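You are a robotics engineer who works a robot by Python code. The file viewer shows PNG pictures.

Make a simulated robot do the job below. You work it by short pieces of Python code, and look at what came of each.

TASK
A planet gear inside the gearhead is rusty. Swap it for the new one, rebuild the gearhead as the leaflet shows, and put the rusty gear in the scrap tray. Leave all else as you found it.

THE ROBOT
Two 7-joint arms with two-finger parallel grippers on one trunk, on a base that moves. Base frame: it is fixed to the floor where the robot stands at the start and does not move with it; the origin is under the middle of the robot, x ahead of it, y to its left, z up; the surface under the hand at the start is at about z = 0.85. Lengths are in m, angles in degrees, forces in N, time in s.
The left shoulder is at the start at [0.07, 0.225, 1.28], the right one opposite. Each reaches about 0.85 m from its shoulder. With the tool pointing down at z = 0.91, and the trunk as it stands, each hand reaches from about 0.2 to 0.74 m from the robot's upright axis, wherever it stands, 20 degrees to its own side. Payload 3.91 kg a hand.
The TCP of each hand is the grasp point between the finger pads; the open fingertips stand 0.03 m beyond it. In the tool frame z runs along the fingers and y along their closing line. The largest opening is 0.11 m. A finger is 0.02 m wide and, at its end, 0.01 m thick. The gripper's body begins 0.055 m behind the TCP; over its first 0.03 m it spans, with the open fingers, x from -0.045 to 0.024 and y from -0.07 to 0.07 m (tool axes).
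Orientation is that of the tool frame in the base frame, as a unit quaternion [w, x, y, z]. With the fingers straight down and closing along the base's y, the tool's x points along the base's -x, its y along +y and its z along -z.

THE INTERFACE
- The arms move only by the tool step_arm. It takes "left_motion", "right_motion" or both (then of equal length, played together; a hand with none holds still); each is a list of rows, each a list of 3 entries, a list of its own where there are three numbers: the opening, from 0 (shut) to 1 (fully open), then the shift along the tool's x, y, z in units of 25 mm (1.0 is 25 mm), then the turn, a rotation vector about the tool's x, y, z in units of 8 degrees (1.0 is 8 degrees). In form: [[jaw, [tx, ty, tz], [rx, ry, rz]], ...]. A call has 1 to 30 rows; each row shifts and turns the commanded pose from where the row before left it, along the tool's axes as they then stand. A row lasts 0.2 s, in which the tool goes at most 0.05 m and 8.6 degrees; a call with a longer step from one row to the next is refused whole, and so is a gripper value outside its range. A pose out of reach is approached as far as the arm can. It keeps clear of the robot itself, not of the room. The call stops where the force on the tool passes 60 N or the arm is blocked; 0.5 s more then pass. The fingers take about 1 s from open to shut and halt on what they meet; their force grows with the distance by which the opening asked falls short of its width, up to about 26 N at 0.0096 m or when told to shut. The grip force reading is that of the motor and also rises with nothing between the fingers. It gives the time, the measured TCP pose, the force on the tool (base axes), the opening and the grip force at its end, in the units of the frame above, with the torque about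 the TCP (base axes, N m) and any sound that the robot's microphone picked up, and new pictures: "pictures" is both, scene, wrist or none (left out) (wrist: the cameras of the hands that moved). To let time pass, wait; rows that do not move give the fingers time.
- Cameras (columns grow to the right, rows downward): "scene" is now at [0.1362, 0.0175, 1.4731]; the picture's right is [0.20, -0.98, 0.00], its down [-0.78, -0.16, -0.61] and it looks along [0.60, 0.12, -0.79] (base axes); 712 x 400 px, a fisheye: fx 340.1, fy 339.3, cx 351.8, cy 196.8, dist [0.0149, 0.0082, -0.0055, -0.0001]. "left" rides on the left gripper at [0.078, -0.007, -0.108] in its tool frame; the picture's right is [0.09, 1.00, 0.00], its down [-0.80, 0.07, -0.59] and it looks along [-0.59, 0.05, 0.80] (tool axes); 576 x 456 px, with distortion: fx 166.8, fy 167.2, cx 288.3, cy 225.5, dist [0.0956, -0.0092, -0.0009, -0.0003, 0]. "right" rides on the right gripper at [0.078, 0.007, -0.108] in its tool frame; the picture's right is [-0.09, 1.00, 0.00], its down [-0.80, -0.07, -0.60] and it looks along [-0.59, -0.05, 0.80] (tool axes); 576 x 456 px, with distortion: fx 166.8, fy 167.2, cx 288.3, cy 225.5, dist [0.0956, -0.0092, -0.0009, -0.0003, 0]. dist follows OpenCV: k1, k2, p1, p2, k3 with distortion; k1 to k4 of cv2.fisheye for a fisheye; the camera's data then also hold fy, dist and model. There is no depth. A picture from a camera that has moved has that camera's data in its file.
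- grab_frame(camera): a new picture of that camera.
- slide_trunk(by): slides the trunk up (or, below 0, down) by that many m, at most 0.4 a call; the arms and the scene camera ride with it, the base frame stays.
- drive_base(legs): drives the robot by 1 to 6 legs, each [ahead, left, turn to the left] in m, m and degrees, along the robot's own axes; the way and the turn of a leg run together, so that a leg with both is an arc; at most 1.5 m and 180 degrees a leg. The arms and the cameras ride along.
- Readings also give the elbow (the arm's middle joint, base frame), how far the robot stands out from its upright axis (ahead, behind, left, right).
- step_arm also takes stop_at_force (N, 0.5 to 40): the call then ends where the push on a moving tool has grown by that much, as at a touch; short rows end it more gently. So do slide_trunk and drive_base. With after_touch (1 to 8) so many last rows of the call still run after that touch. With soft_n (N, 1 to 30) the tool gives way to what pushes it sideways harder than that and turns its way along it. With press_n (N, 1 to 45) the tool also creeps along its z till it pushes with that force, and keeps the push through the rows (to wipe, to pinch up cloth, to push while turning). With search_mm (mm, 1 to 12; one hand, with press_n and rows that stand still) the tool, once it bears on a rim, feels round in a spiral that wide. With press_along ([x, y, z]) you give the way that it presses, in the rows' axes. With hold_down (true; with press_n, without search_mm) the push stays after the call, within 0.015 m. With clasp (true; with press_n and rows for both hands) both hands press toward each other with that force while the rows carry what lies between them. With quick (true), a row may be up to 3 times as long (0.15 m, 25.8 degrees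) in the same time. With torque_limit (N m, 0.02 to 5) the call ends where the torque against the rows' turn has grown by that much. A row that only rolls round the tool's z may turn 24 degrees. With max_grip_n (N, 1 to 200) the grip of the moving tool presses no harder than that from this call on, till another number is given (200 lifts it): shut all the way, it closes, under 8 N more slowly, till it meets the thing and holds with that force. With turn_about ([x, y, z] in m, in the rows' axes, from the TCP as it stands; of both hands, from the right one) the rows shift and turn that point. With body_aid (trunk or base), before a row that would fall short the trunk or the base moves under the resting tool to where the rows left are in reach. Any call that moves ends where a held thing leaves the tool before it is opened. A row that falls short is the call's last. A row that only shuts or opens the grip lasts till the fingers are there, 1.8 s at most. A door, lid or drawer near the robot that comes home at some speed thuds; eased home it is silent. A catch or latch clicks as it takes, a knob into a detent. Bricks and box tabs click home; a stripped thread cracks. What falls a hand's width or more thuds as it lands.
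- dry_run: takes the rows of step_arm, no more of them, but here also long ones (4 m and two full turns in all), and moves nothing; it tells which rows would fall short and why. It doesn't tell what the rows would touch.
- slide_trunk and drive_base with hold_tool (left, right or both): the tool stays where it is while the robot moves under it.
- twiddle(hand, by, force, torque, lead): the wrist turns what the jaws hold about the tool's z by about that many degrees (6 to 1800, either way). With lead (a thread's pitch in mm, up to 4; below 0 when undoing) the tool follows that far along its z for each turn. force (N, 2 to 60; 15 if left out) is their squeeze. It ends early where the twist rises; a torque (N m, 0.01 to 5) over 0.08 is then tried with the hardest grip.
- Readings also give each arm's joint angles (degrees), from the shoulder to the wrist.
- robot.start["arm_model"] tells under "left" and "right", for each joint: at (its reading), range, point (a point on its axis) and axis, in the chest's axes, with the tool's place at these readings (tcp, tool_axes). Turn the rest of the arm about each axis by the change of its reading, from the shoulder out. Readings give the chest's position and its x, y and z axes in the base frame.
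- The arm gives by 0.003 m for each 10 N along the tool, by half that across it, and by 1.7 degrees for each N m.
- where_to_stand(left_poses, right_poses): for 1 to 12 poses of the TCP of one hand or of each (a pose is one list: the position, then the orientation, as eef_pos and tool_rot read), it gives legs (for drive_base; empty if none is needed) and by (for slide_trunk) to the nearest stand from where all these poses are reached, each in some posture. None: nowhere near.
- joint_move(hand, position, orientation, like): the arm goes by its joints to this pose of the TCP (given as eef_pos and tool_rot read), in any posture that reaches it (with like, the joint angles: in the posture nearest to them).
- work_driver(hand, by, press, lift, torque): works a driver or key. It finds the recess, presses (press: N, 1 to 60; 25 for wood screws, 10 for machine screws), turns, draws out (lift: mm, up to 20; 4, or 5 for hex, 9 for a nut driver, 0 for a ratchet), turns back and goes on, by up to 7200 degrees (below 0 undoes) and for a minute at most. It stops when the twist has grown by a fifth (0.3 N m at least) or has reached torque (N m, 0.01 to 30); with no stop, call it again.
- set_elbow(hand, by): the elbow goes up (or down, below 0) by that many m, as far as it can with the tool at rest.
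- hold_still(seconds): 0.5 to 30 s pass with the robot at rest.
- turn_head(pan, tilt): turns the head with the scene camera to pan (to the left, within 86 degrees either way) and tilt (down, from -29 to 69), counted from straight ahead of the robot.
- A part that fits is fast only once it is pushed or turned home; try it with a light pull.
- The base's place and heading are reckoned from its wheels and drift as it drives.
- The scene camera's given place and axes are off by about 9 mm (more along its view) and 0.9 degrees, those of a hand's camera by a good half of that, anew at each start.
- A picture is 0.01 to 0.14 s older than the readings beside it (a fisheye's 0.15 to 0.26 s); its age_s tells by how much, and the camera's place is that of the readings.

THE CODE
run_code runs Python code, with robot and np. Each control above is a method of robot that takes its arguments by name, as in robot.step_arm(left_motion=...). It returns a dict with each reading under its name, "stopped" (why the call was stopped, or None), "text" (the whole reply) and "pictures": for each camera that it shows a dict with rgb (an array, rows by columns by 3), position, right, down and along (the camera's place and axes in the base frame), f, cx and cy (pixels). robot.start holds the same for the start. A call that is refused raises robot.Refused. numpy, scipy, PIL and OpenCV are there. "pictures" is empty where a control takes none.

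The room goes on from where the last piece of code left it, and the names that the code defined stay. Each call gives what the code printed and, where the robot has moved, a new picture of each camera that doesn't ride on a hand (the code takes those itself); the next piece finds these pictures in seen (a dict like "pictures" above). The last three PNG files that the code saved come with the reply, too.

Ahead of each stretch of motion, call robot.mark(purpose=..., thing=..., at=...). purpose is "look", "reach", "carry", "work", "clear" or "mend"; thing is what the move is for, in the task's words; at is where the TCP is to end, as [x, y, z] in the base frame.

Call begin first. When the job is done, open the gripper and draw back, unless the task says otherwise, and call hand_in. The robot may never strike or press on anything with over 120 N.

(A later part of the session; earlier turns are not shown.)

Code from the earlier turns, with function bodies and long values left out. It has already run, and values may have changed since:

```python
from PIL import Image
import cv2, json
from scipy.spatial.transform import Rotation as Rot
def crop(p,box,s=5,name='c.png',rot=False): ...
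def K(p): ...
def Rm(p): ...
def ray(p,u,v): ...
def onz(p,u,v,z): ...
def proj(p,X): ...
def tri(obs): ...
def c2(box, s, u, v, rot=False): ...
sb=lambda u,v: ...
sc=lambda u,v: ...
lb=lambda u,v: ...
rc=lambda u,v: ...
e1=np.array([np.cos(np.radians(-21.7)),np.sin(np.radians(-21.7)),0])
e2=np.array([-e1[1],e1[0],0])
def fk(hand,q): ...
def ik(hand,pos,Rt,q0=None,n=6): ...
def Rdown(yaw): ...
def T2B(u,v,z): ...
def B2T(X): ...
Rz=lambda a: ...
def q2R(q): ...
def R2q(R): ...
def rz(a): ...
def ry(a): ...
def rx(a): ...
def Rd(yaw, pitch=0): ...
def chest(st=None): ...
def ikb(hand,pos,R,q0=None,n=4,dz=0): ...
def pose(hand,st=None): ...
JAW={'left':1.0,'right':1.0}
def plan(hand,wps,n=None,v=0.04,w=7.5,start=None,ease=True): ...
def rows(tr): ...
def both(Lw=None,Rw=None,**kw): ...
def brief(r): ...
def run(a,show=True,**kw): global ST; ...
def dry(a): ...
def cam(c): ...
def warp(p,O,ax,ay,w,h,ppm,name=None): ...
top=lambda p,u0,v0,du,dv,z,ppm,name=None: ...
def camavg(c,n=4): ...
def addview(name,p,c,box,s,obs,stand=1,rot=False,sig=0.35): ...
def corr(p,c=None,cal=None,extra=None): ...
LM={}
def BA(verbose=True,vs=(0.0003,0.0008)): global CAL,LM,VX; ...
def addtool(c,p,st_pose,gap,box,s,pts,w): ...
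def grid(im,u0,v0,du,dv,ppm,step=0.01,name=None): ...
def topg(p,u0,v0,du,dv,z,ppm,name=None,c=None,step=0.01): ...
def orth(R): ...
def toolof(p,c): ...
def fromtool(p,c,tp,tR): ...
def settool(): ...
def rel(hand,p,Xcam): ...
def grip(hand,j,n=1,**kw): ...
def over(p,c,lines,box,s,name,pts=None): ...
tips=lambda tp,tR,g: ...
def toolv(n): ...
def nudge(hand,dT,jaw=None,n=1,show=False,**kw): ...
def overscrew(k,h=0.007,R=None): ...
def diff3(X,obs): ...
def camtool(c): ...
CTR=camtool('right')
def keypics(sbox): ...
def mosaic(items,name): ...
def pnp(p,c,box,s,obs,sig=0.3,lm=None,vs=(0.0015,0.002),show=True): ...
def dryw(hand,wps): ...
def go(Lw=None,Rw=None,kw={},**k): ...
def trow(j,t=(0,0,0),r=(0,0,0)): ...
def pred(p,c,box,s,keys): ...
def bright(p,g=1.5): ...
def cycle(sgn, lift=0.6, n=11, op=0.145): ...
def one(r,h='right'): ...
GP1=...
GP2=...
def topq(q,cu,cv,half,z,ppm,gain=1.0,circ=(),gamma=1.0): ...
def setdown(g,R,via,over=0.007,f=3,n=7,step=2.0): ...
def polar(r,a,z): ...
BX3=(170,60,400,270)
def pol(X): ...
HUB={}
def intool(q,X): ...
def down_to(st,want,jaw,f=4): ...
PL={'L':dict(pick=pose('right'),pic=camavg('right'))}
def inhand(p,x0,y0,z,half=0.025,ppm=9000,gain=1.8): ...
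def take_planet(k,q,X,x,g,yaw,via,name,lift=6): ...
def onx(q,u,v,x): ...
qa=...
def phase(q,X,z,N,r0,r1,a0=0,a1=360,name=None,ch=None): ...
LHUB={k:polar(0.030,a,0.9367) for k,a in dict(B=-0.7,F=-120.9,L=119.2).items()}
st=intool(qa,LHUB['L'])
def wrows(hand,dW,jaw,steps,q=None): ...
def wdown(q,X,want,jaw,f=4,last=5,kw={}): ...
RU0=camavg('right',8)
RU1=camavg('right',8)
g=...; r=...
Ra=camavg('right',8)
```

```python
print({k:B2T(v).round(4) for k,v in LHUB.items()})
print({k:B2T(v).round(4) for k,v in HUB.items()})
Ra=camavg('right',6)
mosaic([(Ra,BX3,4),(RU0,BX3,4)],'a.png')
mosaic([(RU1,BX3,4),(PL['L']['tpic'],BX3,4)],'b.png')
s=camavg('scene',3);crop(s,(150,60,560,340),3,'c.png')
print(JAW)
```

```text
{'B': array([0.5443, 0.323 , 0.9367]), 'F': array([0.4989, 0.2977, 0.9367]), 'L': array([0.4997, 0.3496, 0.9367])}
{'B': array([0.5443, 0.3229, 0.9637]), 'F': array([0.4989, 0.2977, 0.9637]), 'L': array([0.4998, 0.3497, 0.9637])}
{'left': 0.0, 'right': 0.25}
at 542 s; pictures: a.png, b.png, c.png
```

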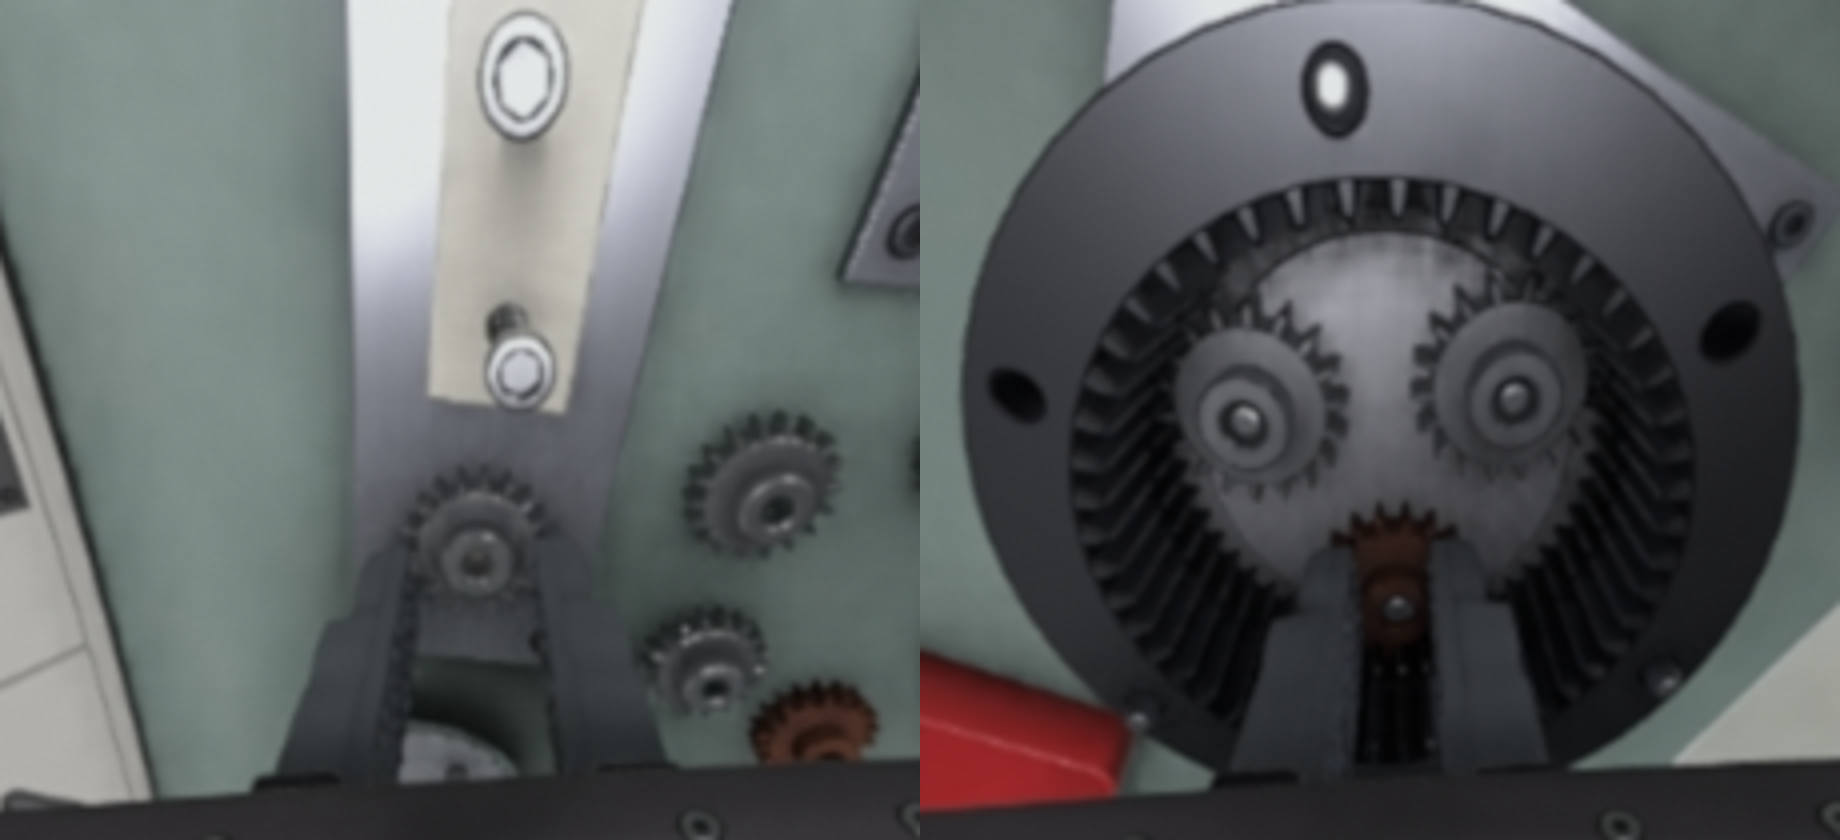

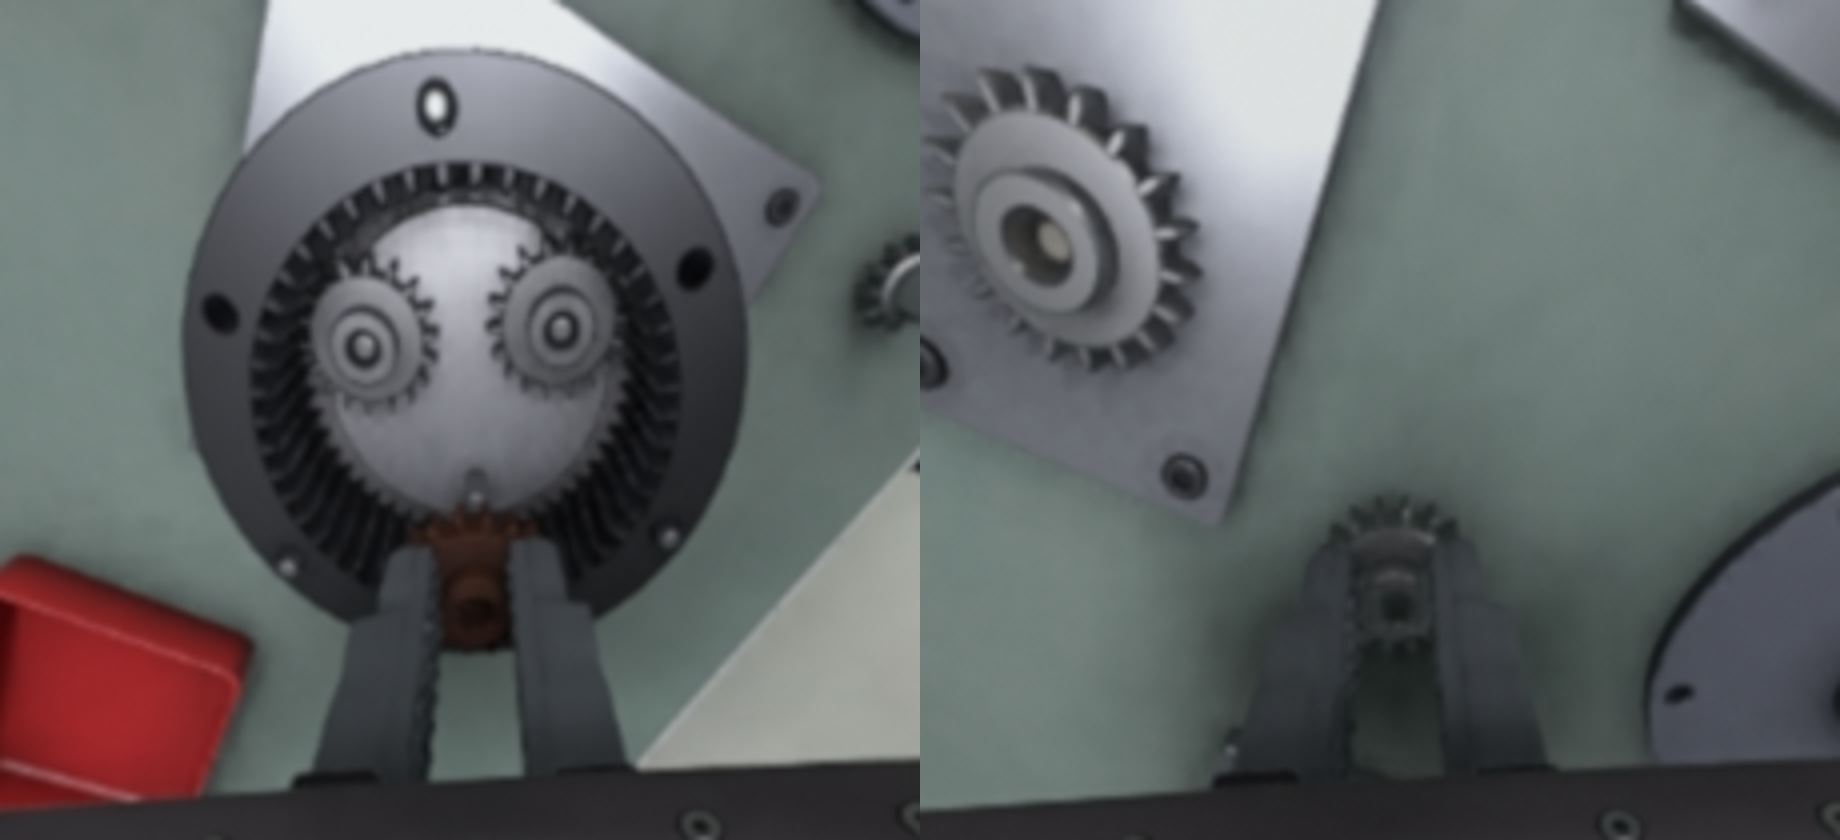

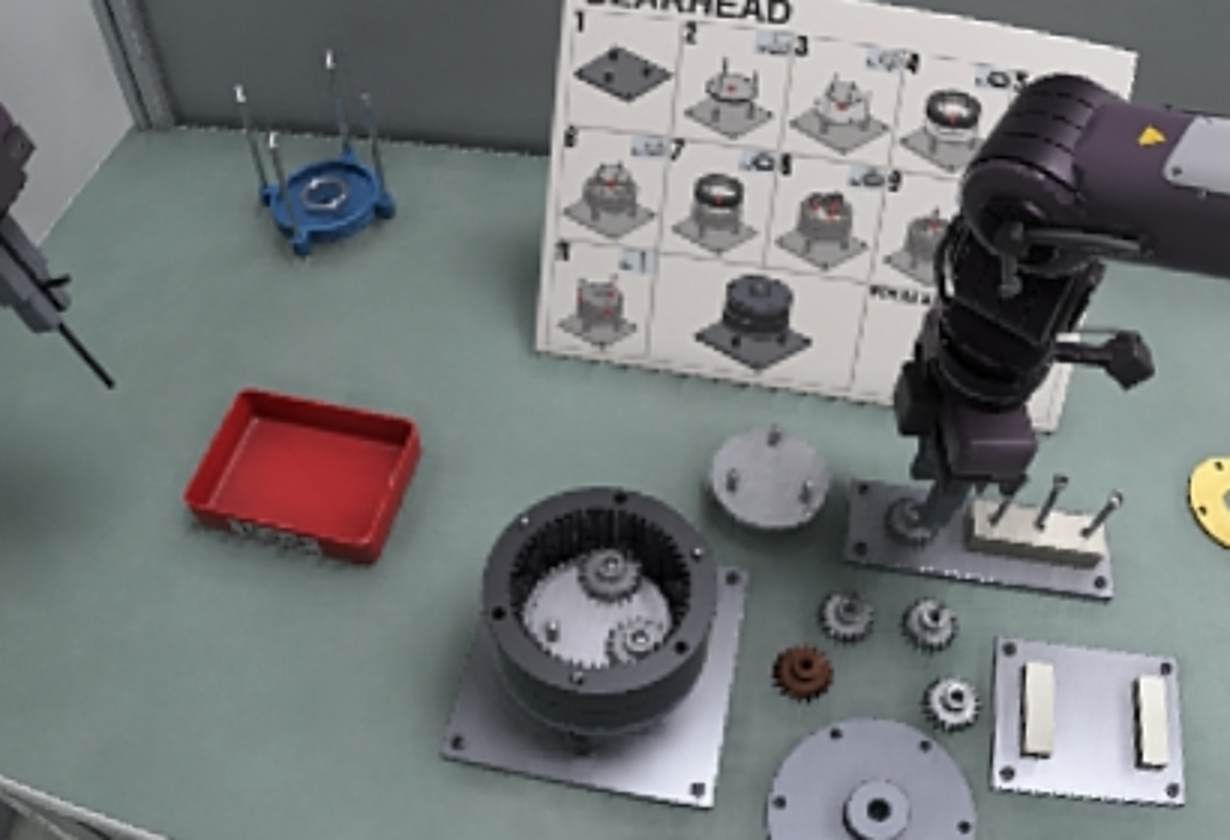

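```python
q=corr(Ra,'right');q['tp'],q['tR']=toolof(Ra,'right')
print(B2T(q['tp']).round(4), B2T(pose('right')[0]).round(4))
for z in (0.8808,0.8828,0.8848):
    X=onz(q,*c2(BX3,4,478,562),z);print(B2T(X).round(4),intool(q,X).round(1))
print(B2T(LM['gear']).round(4))
# reference: rusty in hand hub px
def hubtool(px,zt,box=BX3,s=4):
    qq=dict(CTR);return (onz(qq,*c2(box,s,*px),zt)*1000).round(1)
print(hubtool((476,603),0.0236), hubtool((1396-920,606),0.0236))
X=onz(q,*c2(BX3,4,478,562),0.8828);st=intool(q,X)
a=inhand(Ra,st[0]/1000,st[1]/1000,(st[2]+7.2)/1000,gain=1.5);b=inhand(RU1,-0.0034,0,0.0308,gain=2.5);c=inhand(PL['L']['tpic'],-0.0027,0,0.0308,gain=2.2)
Image.fromarray(np.hstack([a,b,c])).save('a.png')
```

```text
[0.6527 0.123  0.9244] [0.6516 0.122  0.9239]
[0.652  0.1247 0.8808] [-1.8  0.5 43.6]
[0.6521 0.1237 0.8828] [-0.7  0.6 41.6]
[0.6522 0.1226 0.8848] [ 0.3  0.7 39.6]
[0.6512 0.1263 0.8828]
[-1.7 -0.  23.6] [-2.6 -0.1 23.6]
at 542 s; pictures: a.png
```

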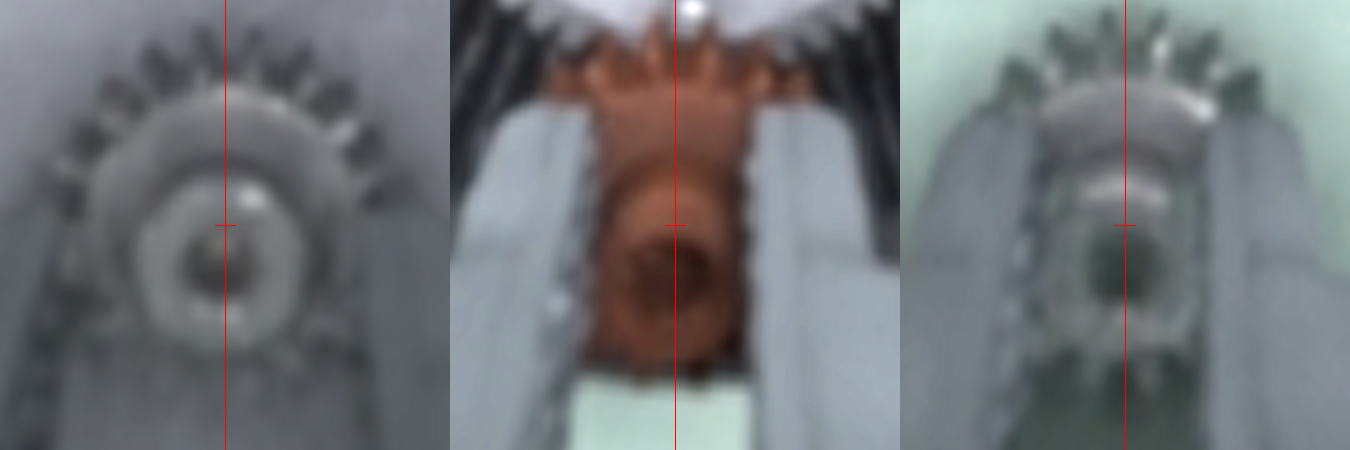

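```python
pa=corr(Ra,'right');pb=corr(PL['L']['tpic'],'right')
def tri2(obs):
    A=np.zeros((3,3));b=np.zeros(3)
    for p,uv in obs:
        d=ray(p,*uv);d=d/np.linalg.norm(d);M=np.eye(3)-np.outer(d,d);A+=M;b+=M@np.array(p['position'])
    X=np.linalg.solve(A,b);return X,[(proj(p,X)[0]-uv).round(1) for p,uv in obs]
X,res=tri2([(pa,c2(BX3,4,478,563)),(pb,c2(BX3,4,116,241))]);print(B2T(X).round(4),res)
# size check: overlay hub + root circles for two heights
ims=[]
for z in (0.8828,0.879):
    Xh=onz(pa,*c2(BX3,4,478,563),z)
    cir=lambda r,dz:[Xh+[r*np.cos(a),r*np.sin(a),dz] for a in np.linspace(0,2*np.pi,60)]
    ims.append(over(Ra,'right',[cir(.009,0),cir(.0155,-.0072),cir(.020,-.0072)],(262,168,316,222),14,None))
Image.fromarray(np.hstack(ims)).save('a.png')
ims=[]
for z in (0.8828,0.879):
    Xh=onz(pb,*c2(BX3,4,116,241),z)
    cir=lambda r,dz:[Xh+[r*np.cos(a),r*np.sin(a),dz] for a in np.linspace(0,2*np.pi,60)]
    ims.append(over(PL['L']['tpic'],'right',[cir(.009,0),cir(.0155,-.0072),cir(.020,-.0072)],(160,70,250,160),9,None))
Image.fromarray(np.hstack(ims)).save('b.png')
```

```text
[0.6525 0.1235 0.8848] [array([-0.4,  0.6]), array([ 0.9, -0.8])]
at 542 s; pictures: a.png, b.png
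```

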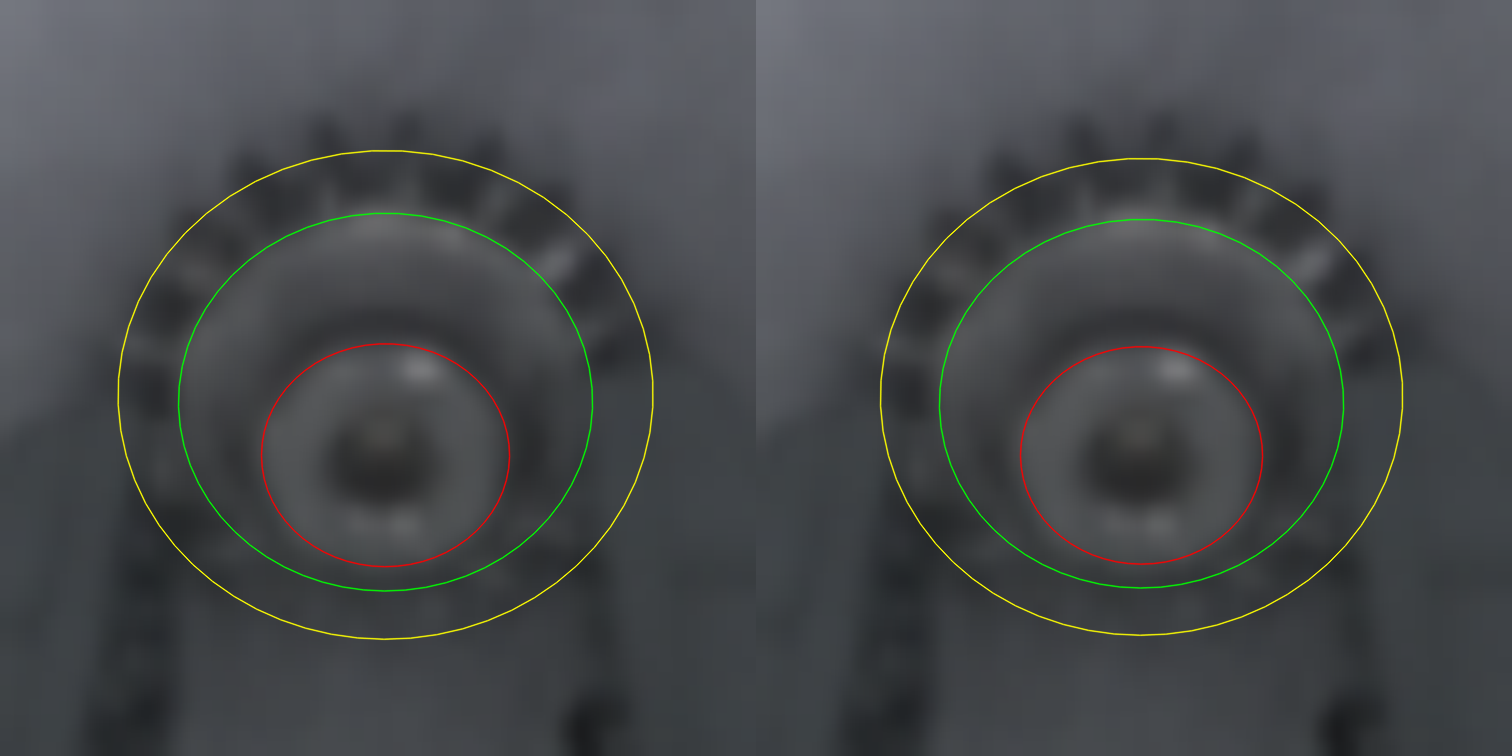

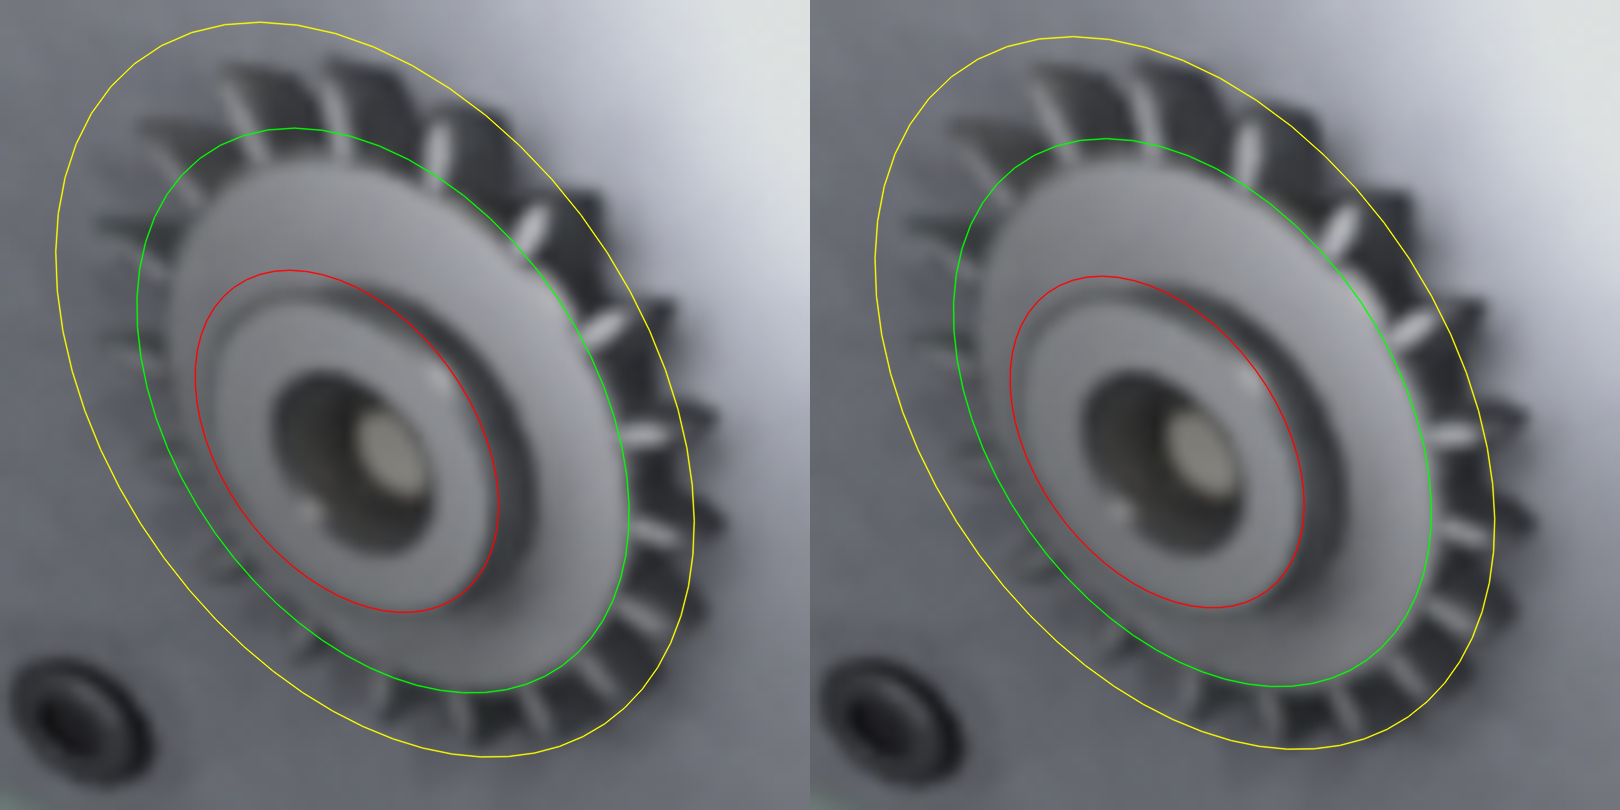

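```python
X=onz(q,*c2(BX3,4,478,563),0.8838);st=intool(q,X);print(st)
robot.mark(purpose='reach',thing='new planet gear',at=[float(x) for x in T2B(0.652,0.119,0.907)])
r=down_to(st,(-3.8,0,24.2),0.22,f=3)
NG0=camavg('right',6)
mosaic([(NG0,BX3,4),(RU0,BX3,4)],'a.png')
a=inhand(NG0,-0.0038,0,0.0308,gain=2.0);b=inhand(RU1,-0.0038,0,0.0308,gain=2.5);c=inhand(PL['L']['tpic'],-0.0038,0,0.0308,gain=2.2)
Image.fromarray(np.hstack([a,b,c])).save('b.png')
```

```text
[-0.49430029  0.60412039 40.62533928]
t 542.8 [0.6516 0.1187 0.9076] z [ 0.  0. -1.] F [0.2, -0.3, -0.2] M [0.0, -0.01, 0.01] gap 0.024 0.0 q [97.8, 19.5, -124.8, 78.8, -59.4, 13.0, 50.4]  []
at 543 s; pictures: scene, a.png, b.png
```

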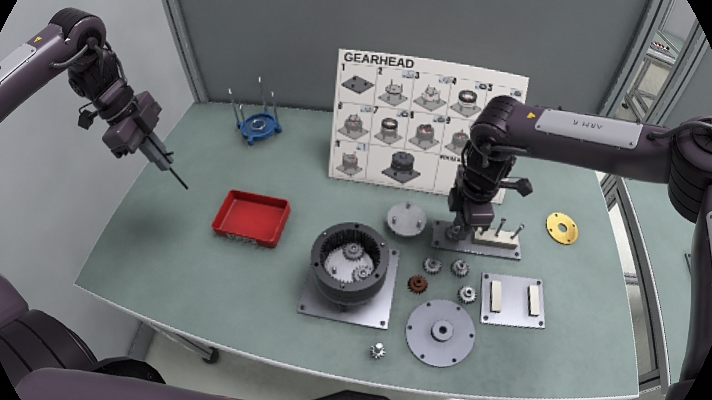

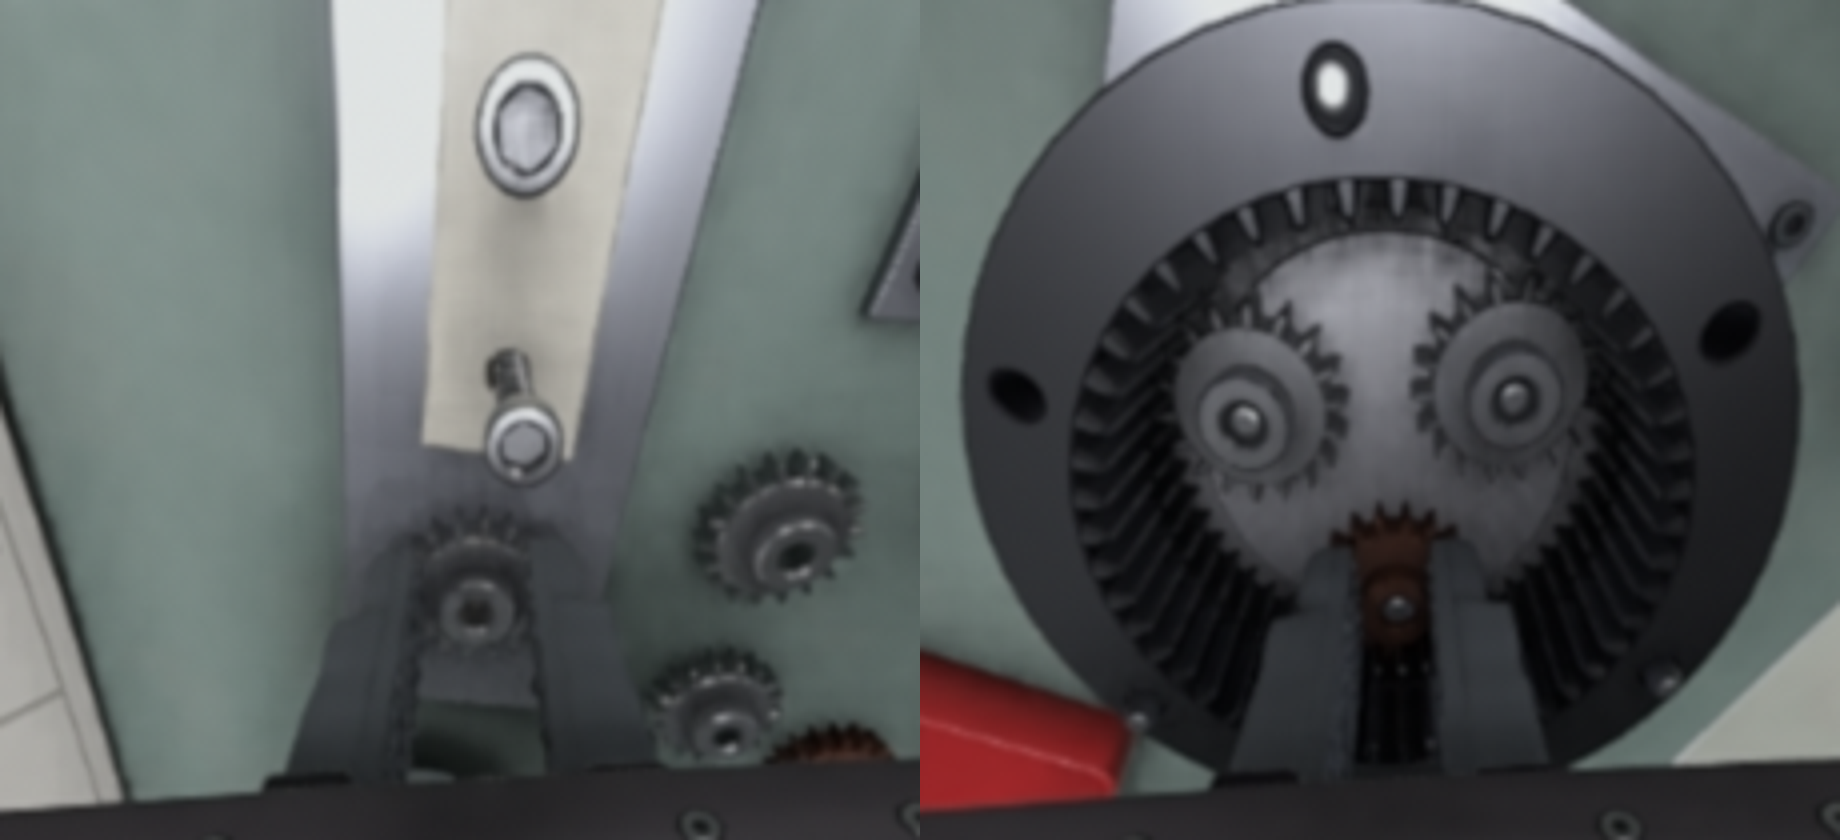

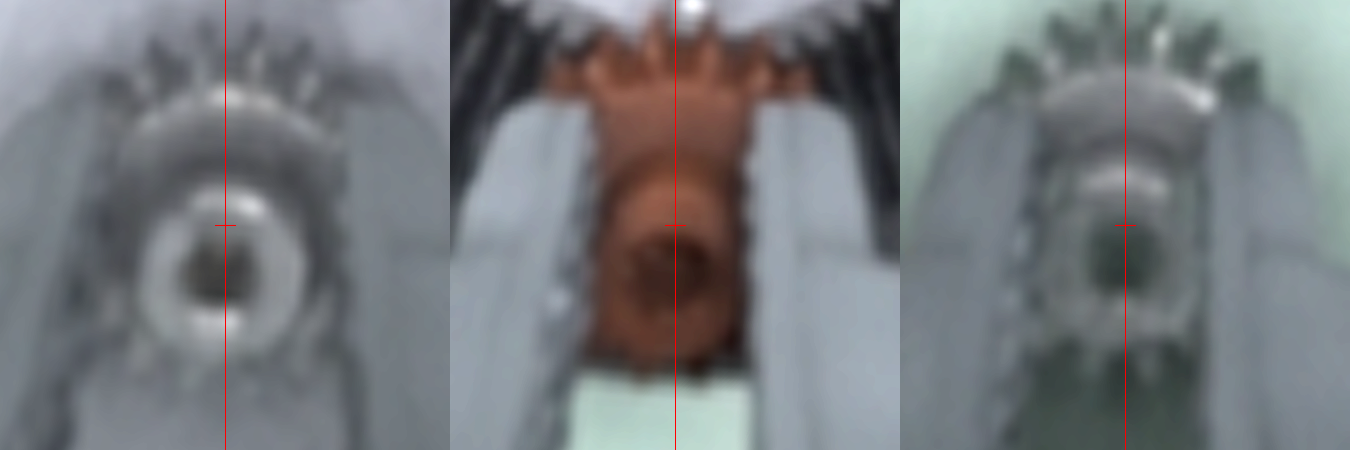

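```python
r=run({'right_motion':[trow(0.22,(0,0,0.8))]*5},stop_at_force=1.5,show=False);one(r)
NG1=camavg('right',6)
a=inhand(NG1,-0.0038,0,0.0308,gain=2.0);b=inhand(RU1,-0.0038,0,0.0308,gain=2.5)
Image.fromarray(np.hstack([a,b])).save('b.png')
```

```text
t 544.1 [0.6519 0.1182 0.9029] z [ 0.  0. -1.] F [-0.4, 0.0, 0.1] M [-0.01, 0.02, 0.0] gap 0.024 0.0 q [97.2, 19.4, -124.9, 78.5, -59.0, 12.7, 50.3]  []
at 544 s; pictures: scene, b.png
```

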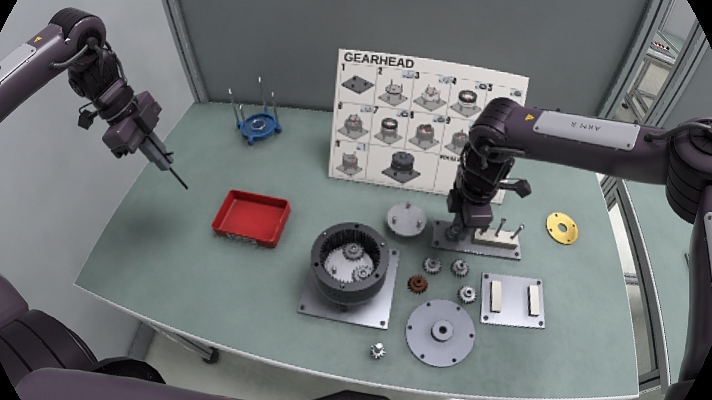

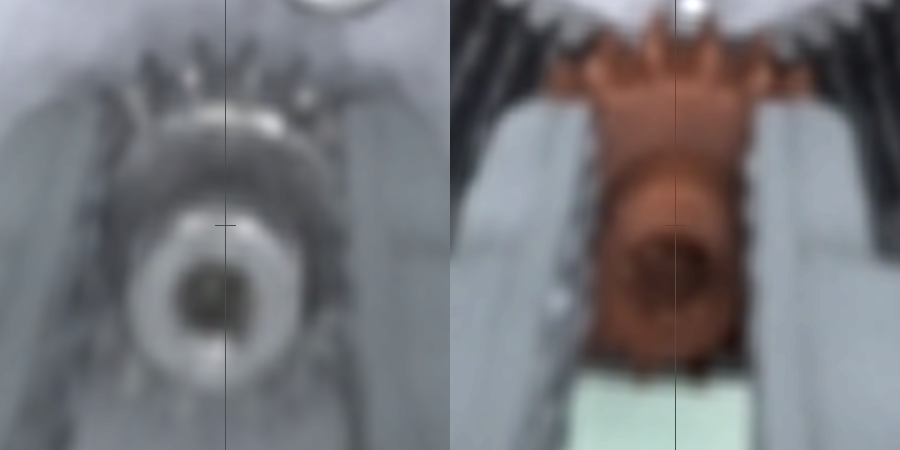

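```python
r=run({'right_motion':[trow(0.22,(-3.0,-0.4,0.3))]+[trow(0.22,(0,0,0.8))]*4},stop_at_force=1.5,show=False);one(r)
NG1=camavg('right',6)
a=inhand(NG1,-0.0038,0,0.0308,gain=2.0);b=inhand(RU1,-0.0038,0,0.0308,gain=2.5)
Image.fromarray(np.hstack([a,b])).save('b.png')
```

```text
t 545.5 [0.6519 0.1217 0.9014] z [ 0.  0. -1.] F [0.1, 0.8, 1.4] M [0.02, 0.02, -0.02] gap 0.0243 0.3 q [97.0, 18.9, -124.7, 78.1, -59.1, 12.8, 50.4] stopped in row 4 (right hand): the force on the tool changed by as much as was asked; the commanded pose now lies on the row's line, as far along as the tool got []
at 546 s; pictures: scene, b.png
```

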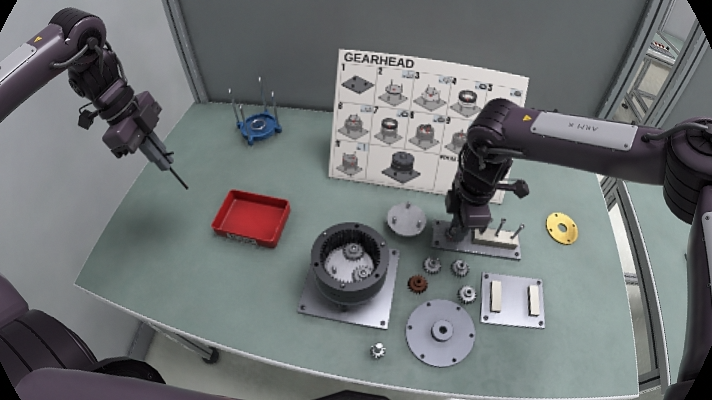

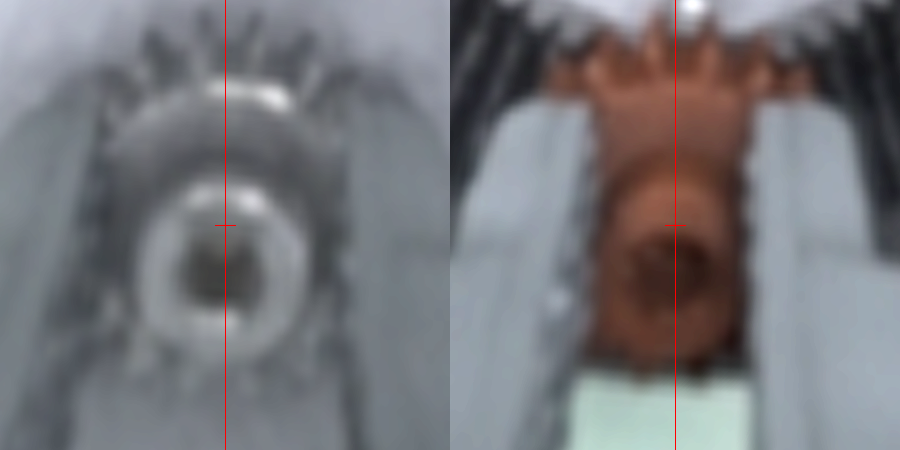

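```python
print('RU0',B2T(RU0['tp']).round(4),'RU1',B2T(RU1['tp']).round(4), B2T(RU1['tR'][:,0]).round(3))
r=run({'right_motion':[trow(0.22,(0,0,-0.7)),trow(0)]},show=False);one(r)
NG2=camavg('right',4)
p,R=pose('right')
g=RU1['tp'].copy()
robot.mark(purpose='carry',thing='new planet gear',at=[float(x) for x in RU0['tp']])
r=run({'right_motion':[trow(0,(0,0,-4))]*4},stop_at_force=12,show=False);one(r)
assert not r['stopped']
g[2]=max(g[2],1.016)
r=go(Rw=[(p+[0,0,0.07],R,0),(T2B(0.60,0.21,1.035),Rd(-252),0),(g+[0,0,0.02],Rd(-241),0),(g,Rd(-241),0,0.015)],kw=dict(show=False));one(r)
NG3=camavg('right',6)
mosaic([(NG3,BX3,4),(RU1,BX3,4)],'a.png')
a=inhand(NG2,-0.0038,0,0.0308,gain=2.0);a2=inhand(NG3,-0.0038,0,0.0308,gain=2.0);b=inhand(RU1,-0.0038,0,0.0308,gain=2.5)
Image.fromarray(np.hstack([a,a2,b])).save('b.png')
```

```text
RU0 [0.5029 0.3462 0.9567] RU1 [0.5027 0.3455 1.0189] [ 0.485 -0.875 -0.006]
t 546.5 [0.6519 0.1217 0.9019] z [-0.001 -0.002 -1.   ] F [-0.4, 0.0, 0.4] M [0.03, 0.03, -0.02] gap 0.0169 26.0 q [97.1, 18.8, -124.7, 78.1, -59.3, 12.9, 50.4]  []
t 547.7 [0.6516 0.1217 0.919 ] z [-0.001 -0.002 -1.   ] F [-0.3, -0.4, -1.0] M [-0.02, 0.01, -0.01] gap 0.0169 26.0 q [98.9, 19.6, -123.8, 79.5, -60.8, 13.4, 50.7]  []
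t 550.4 [0.5014 0.3452 1.0185] z [ 0.003  0.003 -1.   ] F [0.1, 0.8, -1.5] M [-0.03, -0.01, -0.02] gap 0.0169 25.9 q [110.0, -5.2, -109.1, 93.3, -67.6, 18.4, 69.5]  []
at 550 s; pictures: scene, a.png, b.png
```

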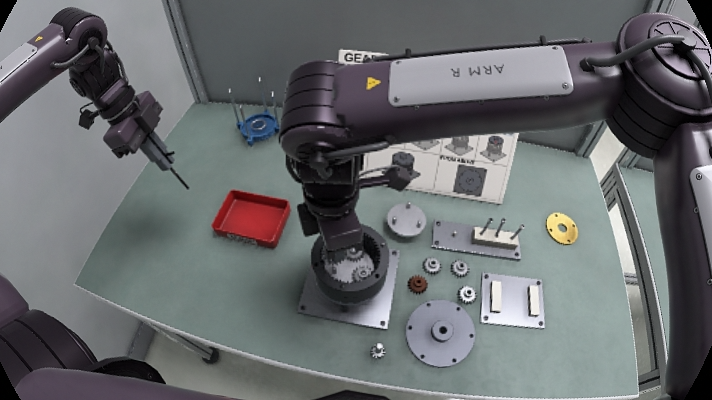

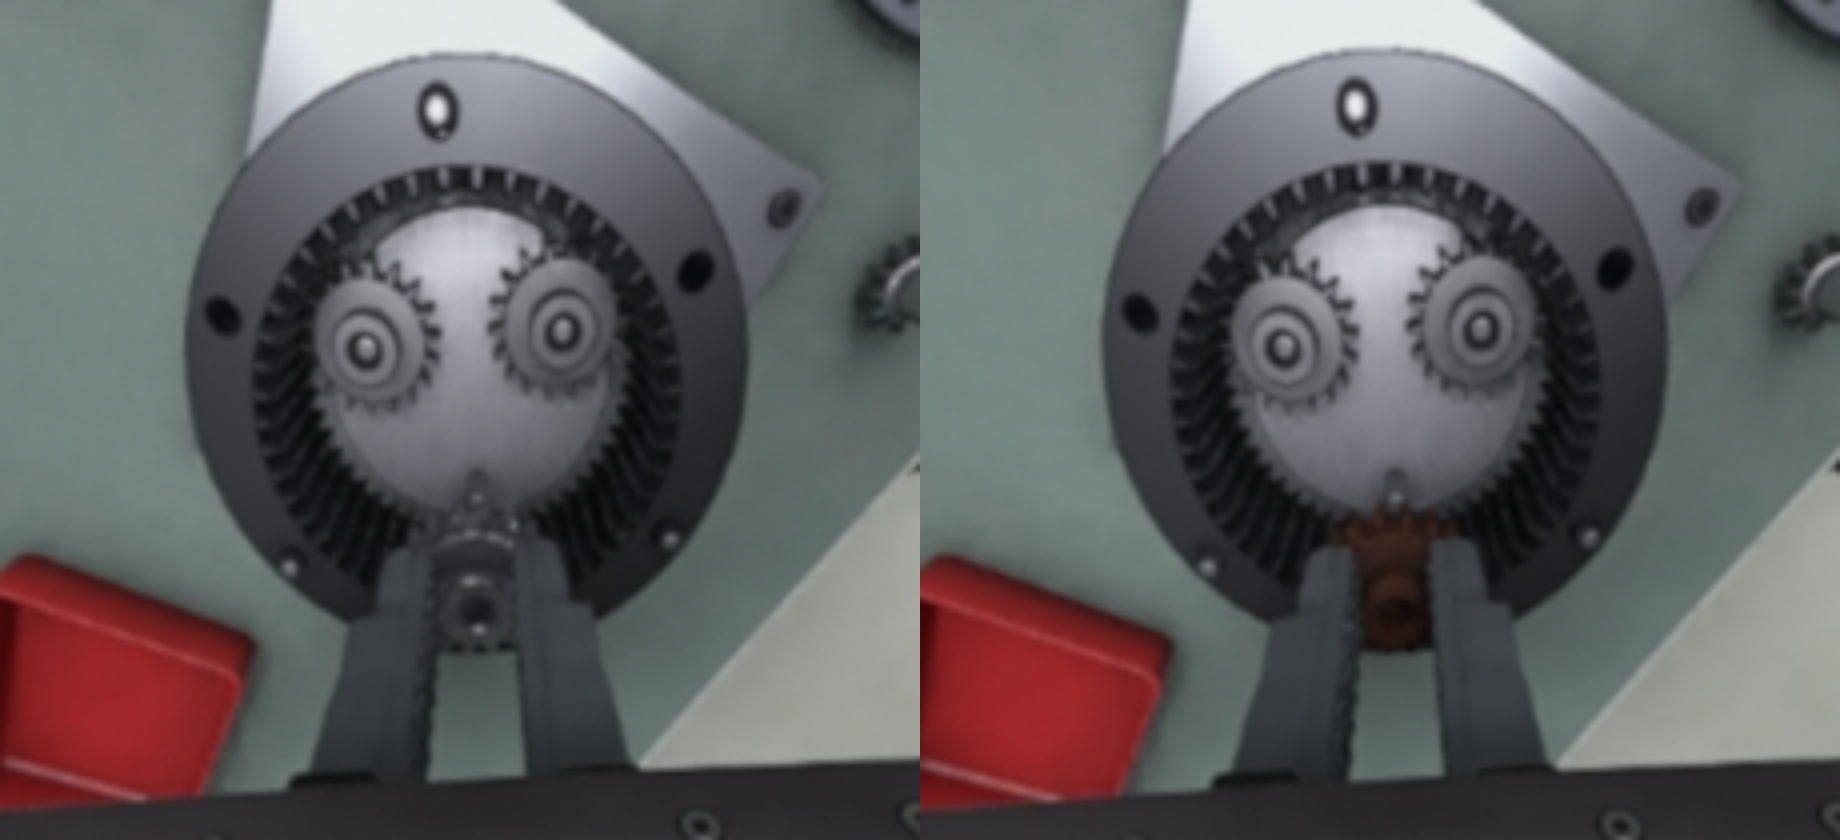

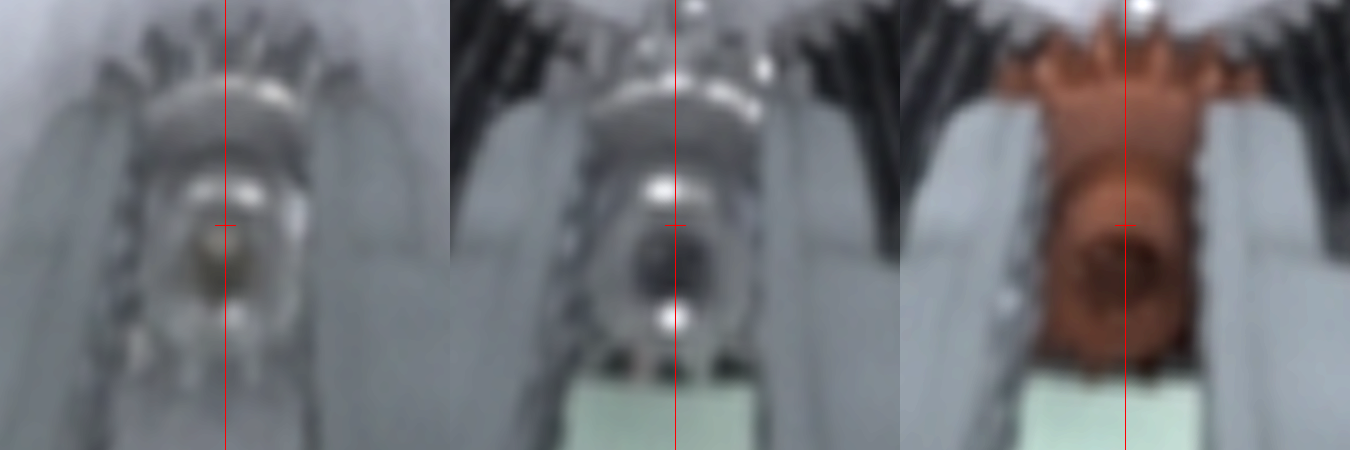

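```python
def withtool(p,c='right'):
    q=corr(p,c);q['tp'],q['tR']=toolof(p,c);return q
def patch(q,X,half,ppm=4000):
    n=int(round(2*half*ppm));a=(np.arange(n)-(n-1)/2)/ppm;aa,bb=np.meshgrid(a,a)
    Pn=X+aa[...,None]*e1+bb[...,None]*e2
    uv=proj(q,Pn.reshape(-1,3)).reshape(n,n,2).astype(np.float32)
    return cv2.remap(q['rgb'].astype(np.float32).mean(2),uv[...,0],uv[...,1],cv2.INTER_CUBIC)
def match(q0,q1,X,half=0.005,srch=0.004,ppm=4000):
    t=patch(q0,X,half,ppm);im=patch(q1,X,half+srch,ppm)
    m=cv2.matchTemplate(im,t,cv2.TM_CCOEFF_NORMED);j,i=np.unravel_index(m.argmax(),m.shape)
    if not(0<i<m.shape[1]-1 and 0<j<m.shape[0]-1): return None,0
    sx=(m[j,i-1]-m[j,i+1])/2/(m[j,i-1]-2*m[j,i]+m[j,i+1]);sy=(m[j-1,i]-m[j+1,i])/2/(m[j-1,i]-2*m[j,i]+m[j+1,i])
    c=(m.shape[0]-1)/2
    return X+e1*(i+sx-c)/ppm+e2*(j+sy-c)/ppm,m.max()
def relpose(q0,p1,pts,c='right',thr=0.75,half=0.005,show=True):
    q1=withtool(p1,c)
    for it in range(2):
        obs={};lm={};sc={}
        for k,X in pts.items():
            Y,s=match(q0,q1,X,half);sc[k]=round(float(s),2)
            if s>thr: obs[k]=proj(q1,Y)[0];lm[k]=X
        q1=pnp(p1,c,None,1,obs,sig=0.15,lm=lm,vs=(.003,.003),show=(it==1 and show))
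    if show: print(sc)
    return q1
def autopnp_ref(p,box,s,obs): return pnp(p,'right',box,s,obs,vs=(.003,.003))
pred(RU0,'right',BX3,4,['rFh','rLh','rBh','dF','dR','dB','gFL','gFR','gBL','gBR'])
pred(NG3,'right',BX3,4,['rFh','rLh','rBh','dF','dR','dB','gFL','gFR','gBL','gBR'])
print({k:pol(LM[k]) for k in ['rFh','rLh','rBh','dF','dR','dB']})
```

```text
{'rFh': [812, 347], 'rLh': [492, 798], 'rBh': [104, 414], 'dF': [749, 697], 'dR': [418, 113], 'dB': [224, 732], 'gFL': [564, 669], 'gFR': [867, 237], 'gBL': [163, 514], 'gBR': [273, -184]}
{'rFh': [700, 278], 'rLh': [489, 640], 'rBh': [229, 325], 'dF': [673, 546], 'dR': [443, 121], 'dB': [295, 574], 'gFL': [552, 586], 'gFR': [785, 216], 'gBL': [223, 445], 'gBR': [333, -99]}
{'rFh': (np.float64(58.66), np.float64(-120.55), np.float64(0.9663)), 'rLh': (np.float64(58.59), np.float64(119.2), np.float64(0.9663)), 'rBh': (np.float64(58.48), np.float64(-1.01), np.float64(0.9663)), 'dF': (np.float64(58.48), np.float64(178.83), np.float64(0.971)), 'dR': (np.float64(58.56), np.float64(-60.98), np.float64(0.971)), 'dB': (np.float64(58.66), np.float64(59.27), np.float64(0.971))}
at 550 s; pictures: none, as the robot has not moved
```

```python
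qRU0=pnp(RU0,'right',BX3,4,{'rFh':(810,332),'rBh':(98,394),'dF':(746,680),'dB':(218,720),'gFR':(872,221),'dR':(411,86)},vs=(.003,.003))
LP={k:LM[k] for k in ['rFh','rBh','dF','dB','gFR']}
LP.update({'B':LHUB['B'],'F':LHUB['F']})
q1=relpose(qRU0,NG3,LP)
qRU1=relpose(qRU0,RU1,LP)
print('seat-now',(B2T(qRU0['tp']-q1['tp'])*1000).round(2),'seat-RU1',(B2T(qRU0['tp']-qRU1['tp'])*1000).round(2))
print('pin in tool now',intool(q1,LHUB['L']).round(2),'RU1',intool(qRU1,LHUB['L']).round(2),'RU0',intool(qRU0,LHUB['L']).round(2))
print('rot',np.degrees(Rot.from_matrix(q1['tR'].T@qRU0['tR']).as_rotvec()).round(2))
print(B2T(q1['tR'][:,2]).round(4),B2T(qRU0['tR'][:,2]).round(4))
```

```text
pnp res [0.1, -0.9, -0.2, 0.4, -0.1, 1.2, 0.5, -0.5, -0.5, 0.3, 0.1, -0.1] d mm [-1.2  1.3  0.7] TCP [0.5018 0.3464 0.9609]
pnp res [0.2, -0.1, 0.1, 0.0, -0.6, -0.6, -0.3, 0.8, -0.0, 0.1, 0.2, 0.0, 0.0, -0.1] d mm [-1.7  0.4 -0. ] TCP [0.5019 0.3452 1.0219]
{'rFh': 0.99, 'rBh': 0.99, 'dF': 0.87, 'dB': 0.85, 'gFR': 0.9, 'B': 0.96, 'F': 0.95}
pnp res [0.2, -0.1, 0.1, 0.1, -0.7, -0.7, -0.4, 0.8, -0.0, 0.1, 0.2, 0.0, 0.1, -0.1] d mm [-2.8 -0.4  1. ] TCP [0.5017 0.3457 1.0216]
{'rFh': 0.99, 'rBh': 0.99, 'dF': 0.84, 'dB': 0.87, 'gFR': 0.89, 'B': 0.94, 'F': 0.95}
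seat-now [-6.000e-02  1.120e+00 -6.105e+01] seat-RU1 [  0.16   0.65 -60.76]
pin in tool now [-3.93  0.58 85.27] RU1 [-3.4   0.22 84.97] RU0 [-3.61  0.36 24.21]
rot [-0.35  0.05 -0.02]
[ 0.0028  0.0141 -0.9999] [-0.0021  0.0104 -0.9999]
at 550 s; pictures: none, as the robot has not moved
```

```python
r=run({'right_motion':[trow(0,(-0.75,0.15,2))]+[trow(0,(0,0,5))]*11+[trow(0,(0,0,2))]*4},stop_at_force=4,show=False);one(r)
NG4=camavg('right',6)
mosaic([(NG4,BX3,4),(RU0,BX3,4)],'a.png')
q1=relpose(qRU0,NG4,LP);print('pin in tool',intool(q1,LHUB['L']).round(2))
```

```text
t 554.3 [0.5016 0.3462 0.9563] z [ 0.001  0.002 -1.   ] F [-0.1, -0.2, -1.5] M [0.01, 0.02, 0.0] gap 0.0169 26.0 q [103.8, -7.7, -114.9, 90.5, -62.7, 13.2, 69.1] stopped in row 16 (right hand): the force on the tool changed by as much as was asked; the commanded pose now lies on the row's line, as far along as the tool got []
pnp res [0.1, 0.0, -0.0, 0.0, 0.2, -0.2, -0.0, -0.0, 0.0, 0.1, -0.1, -0.1, -0.2, 0.1] d mm [-1.   1.6  0.2] TCP [0.501  0.3467 0.9599]
{'rFh': 1.0, 'rBh': 1.0, 'dF': 1.0, 'dB': 0.99, 'gFR': 0.98, 'B': 0.99, 'F': 0.98}
pin in tool [-2.910e+00 -2.000e-02  2.328e+01]
at 554 s; pictures: scene, a.png
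```

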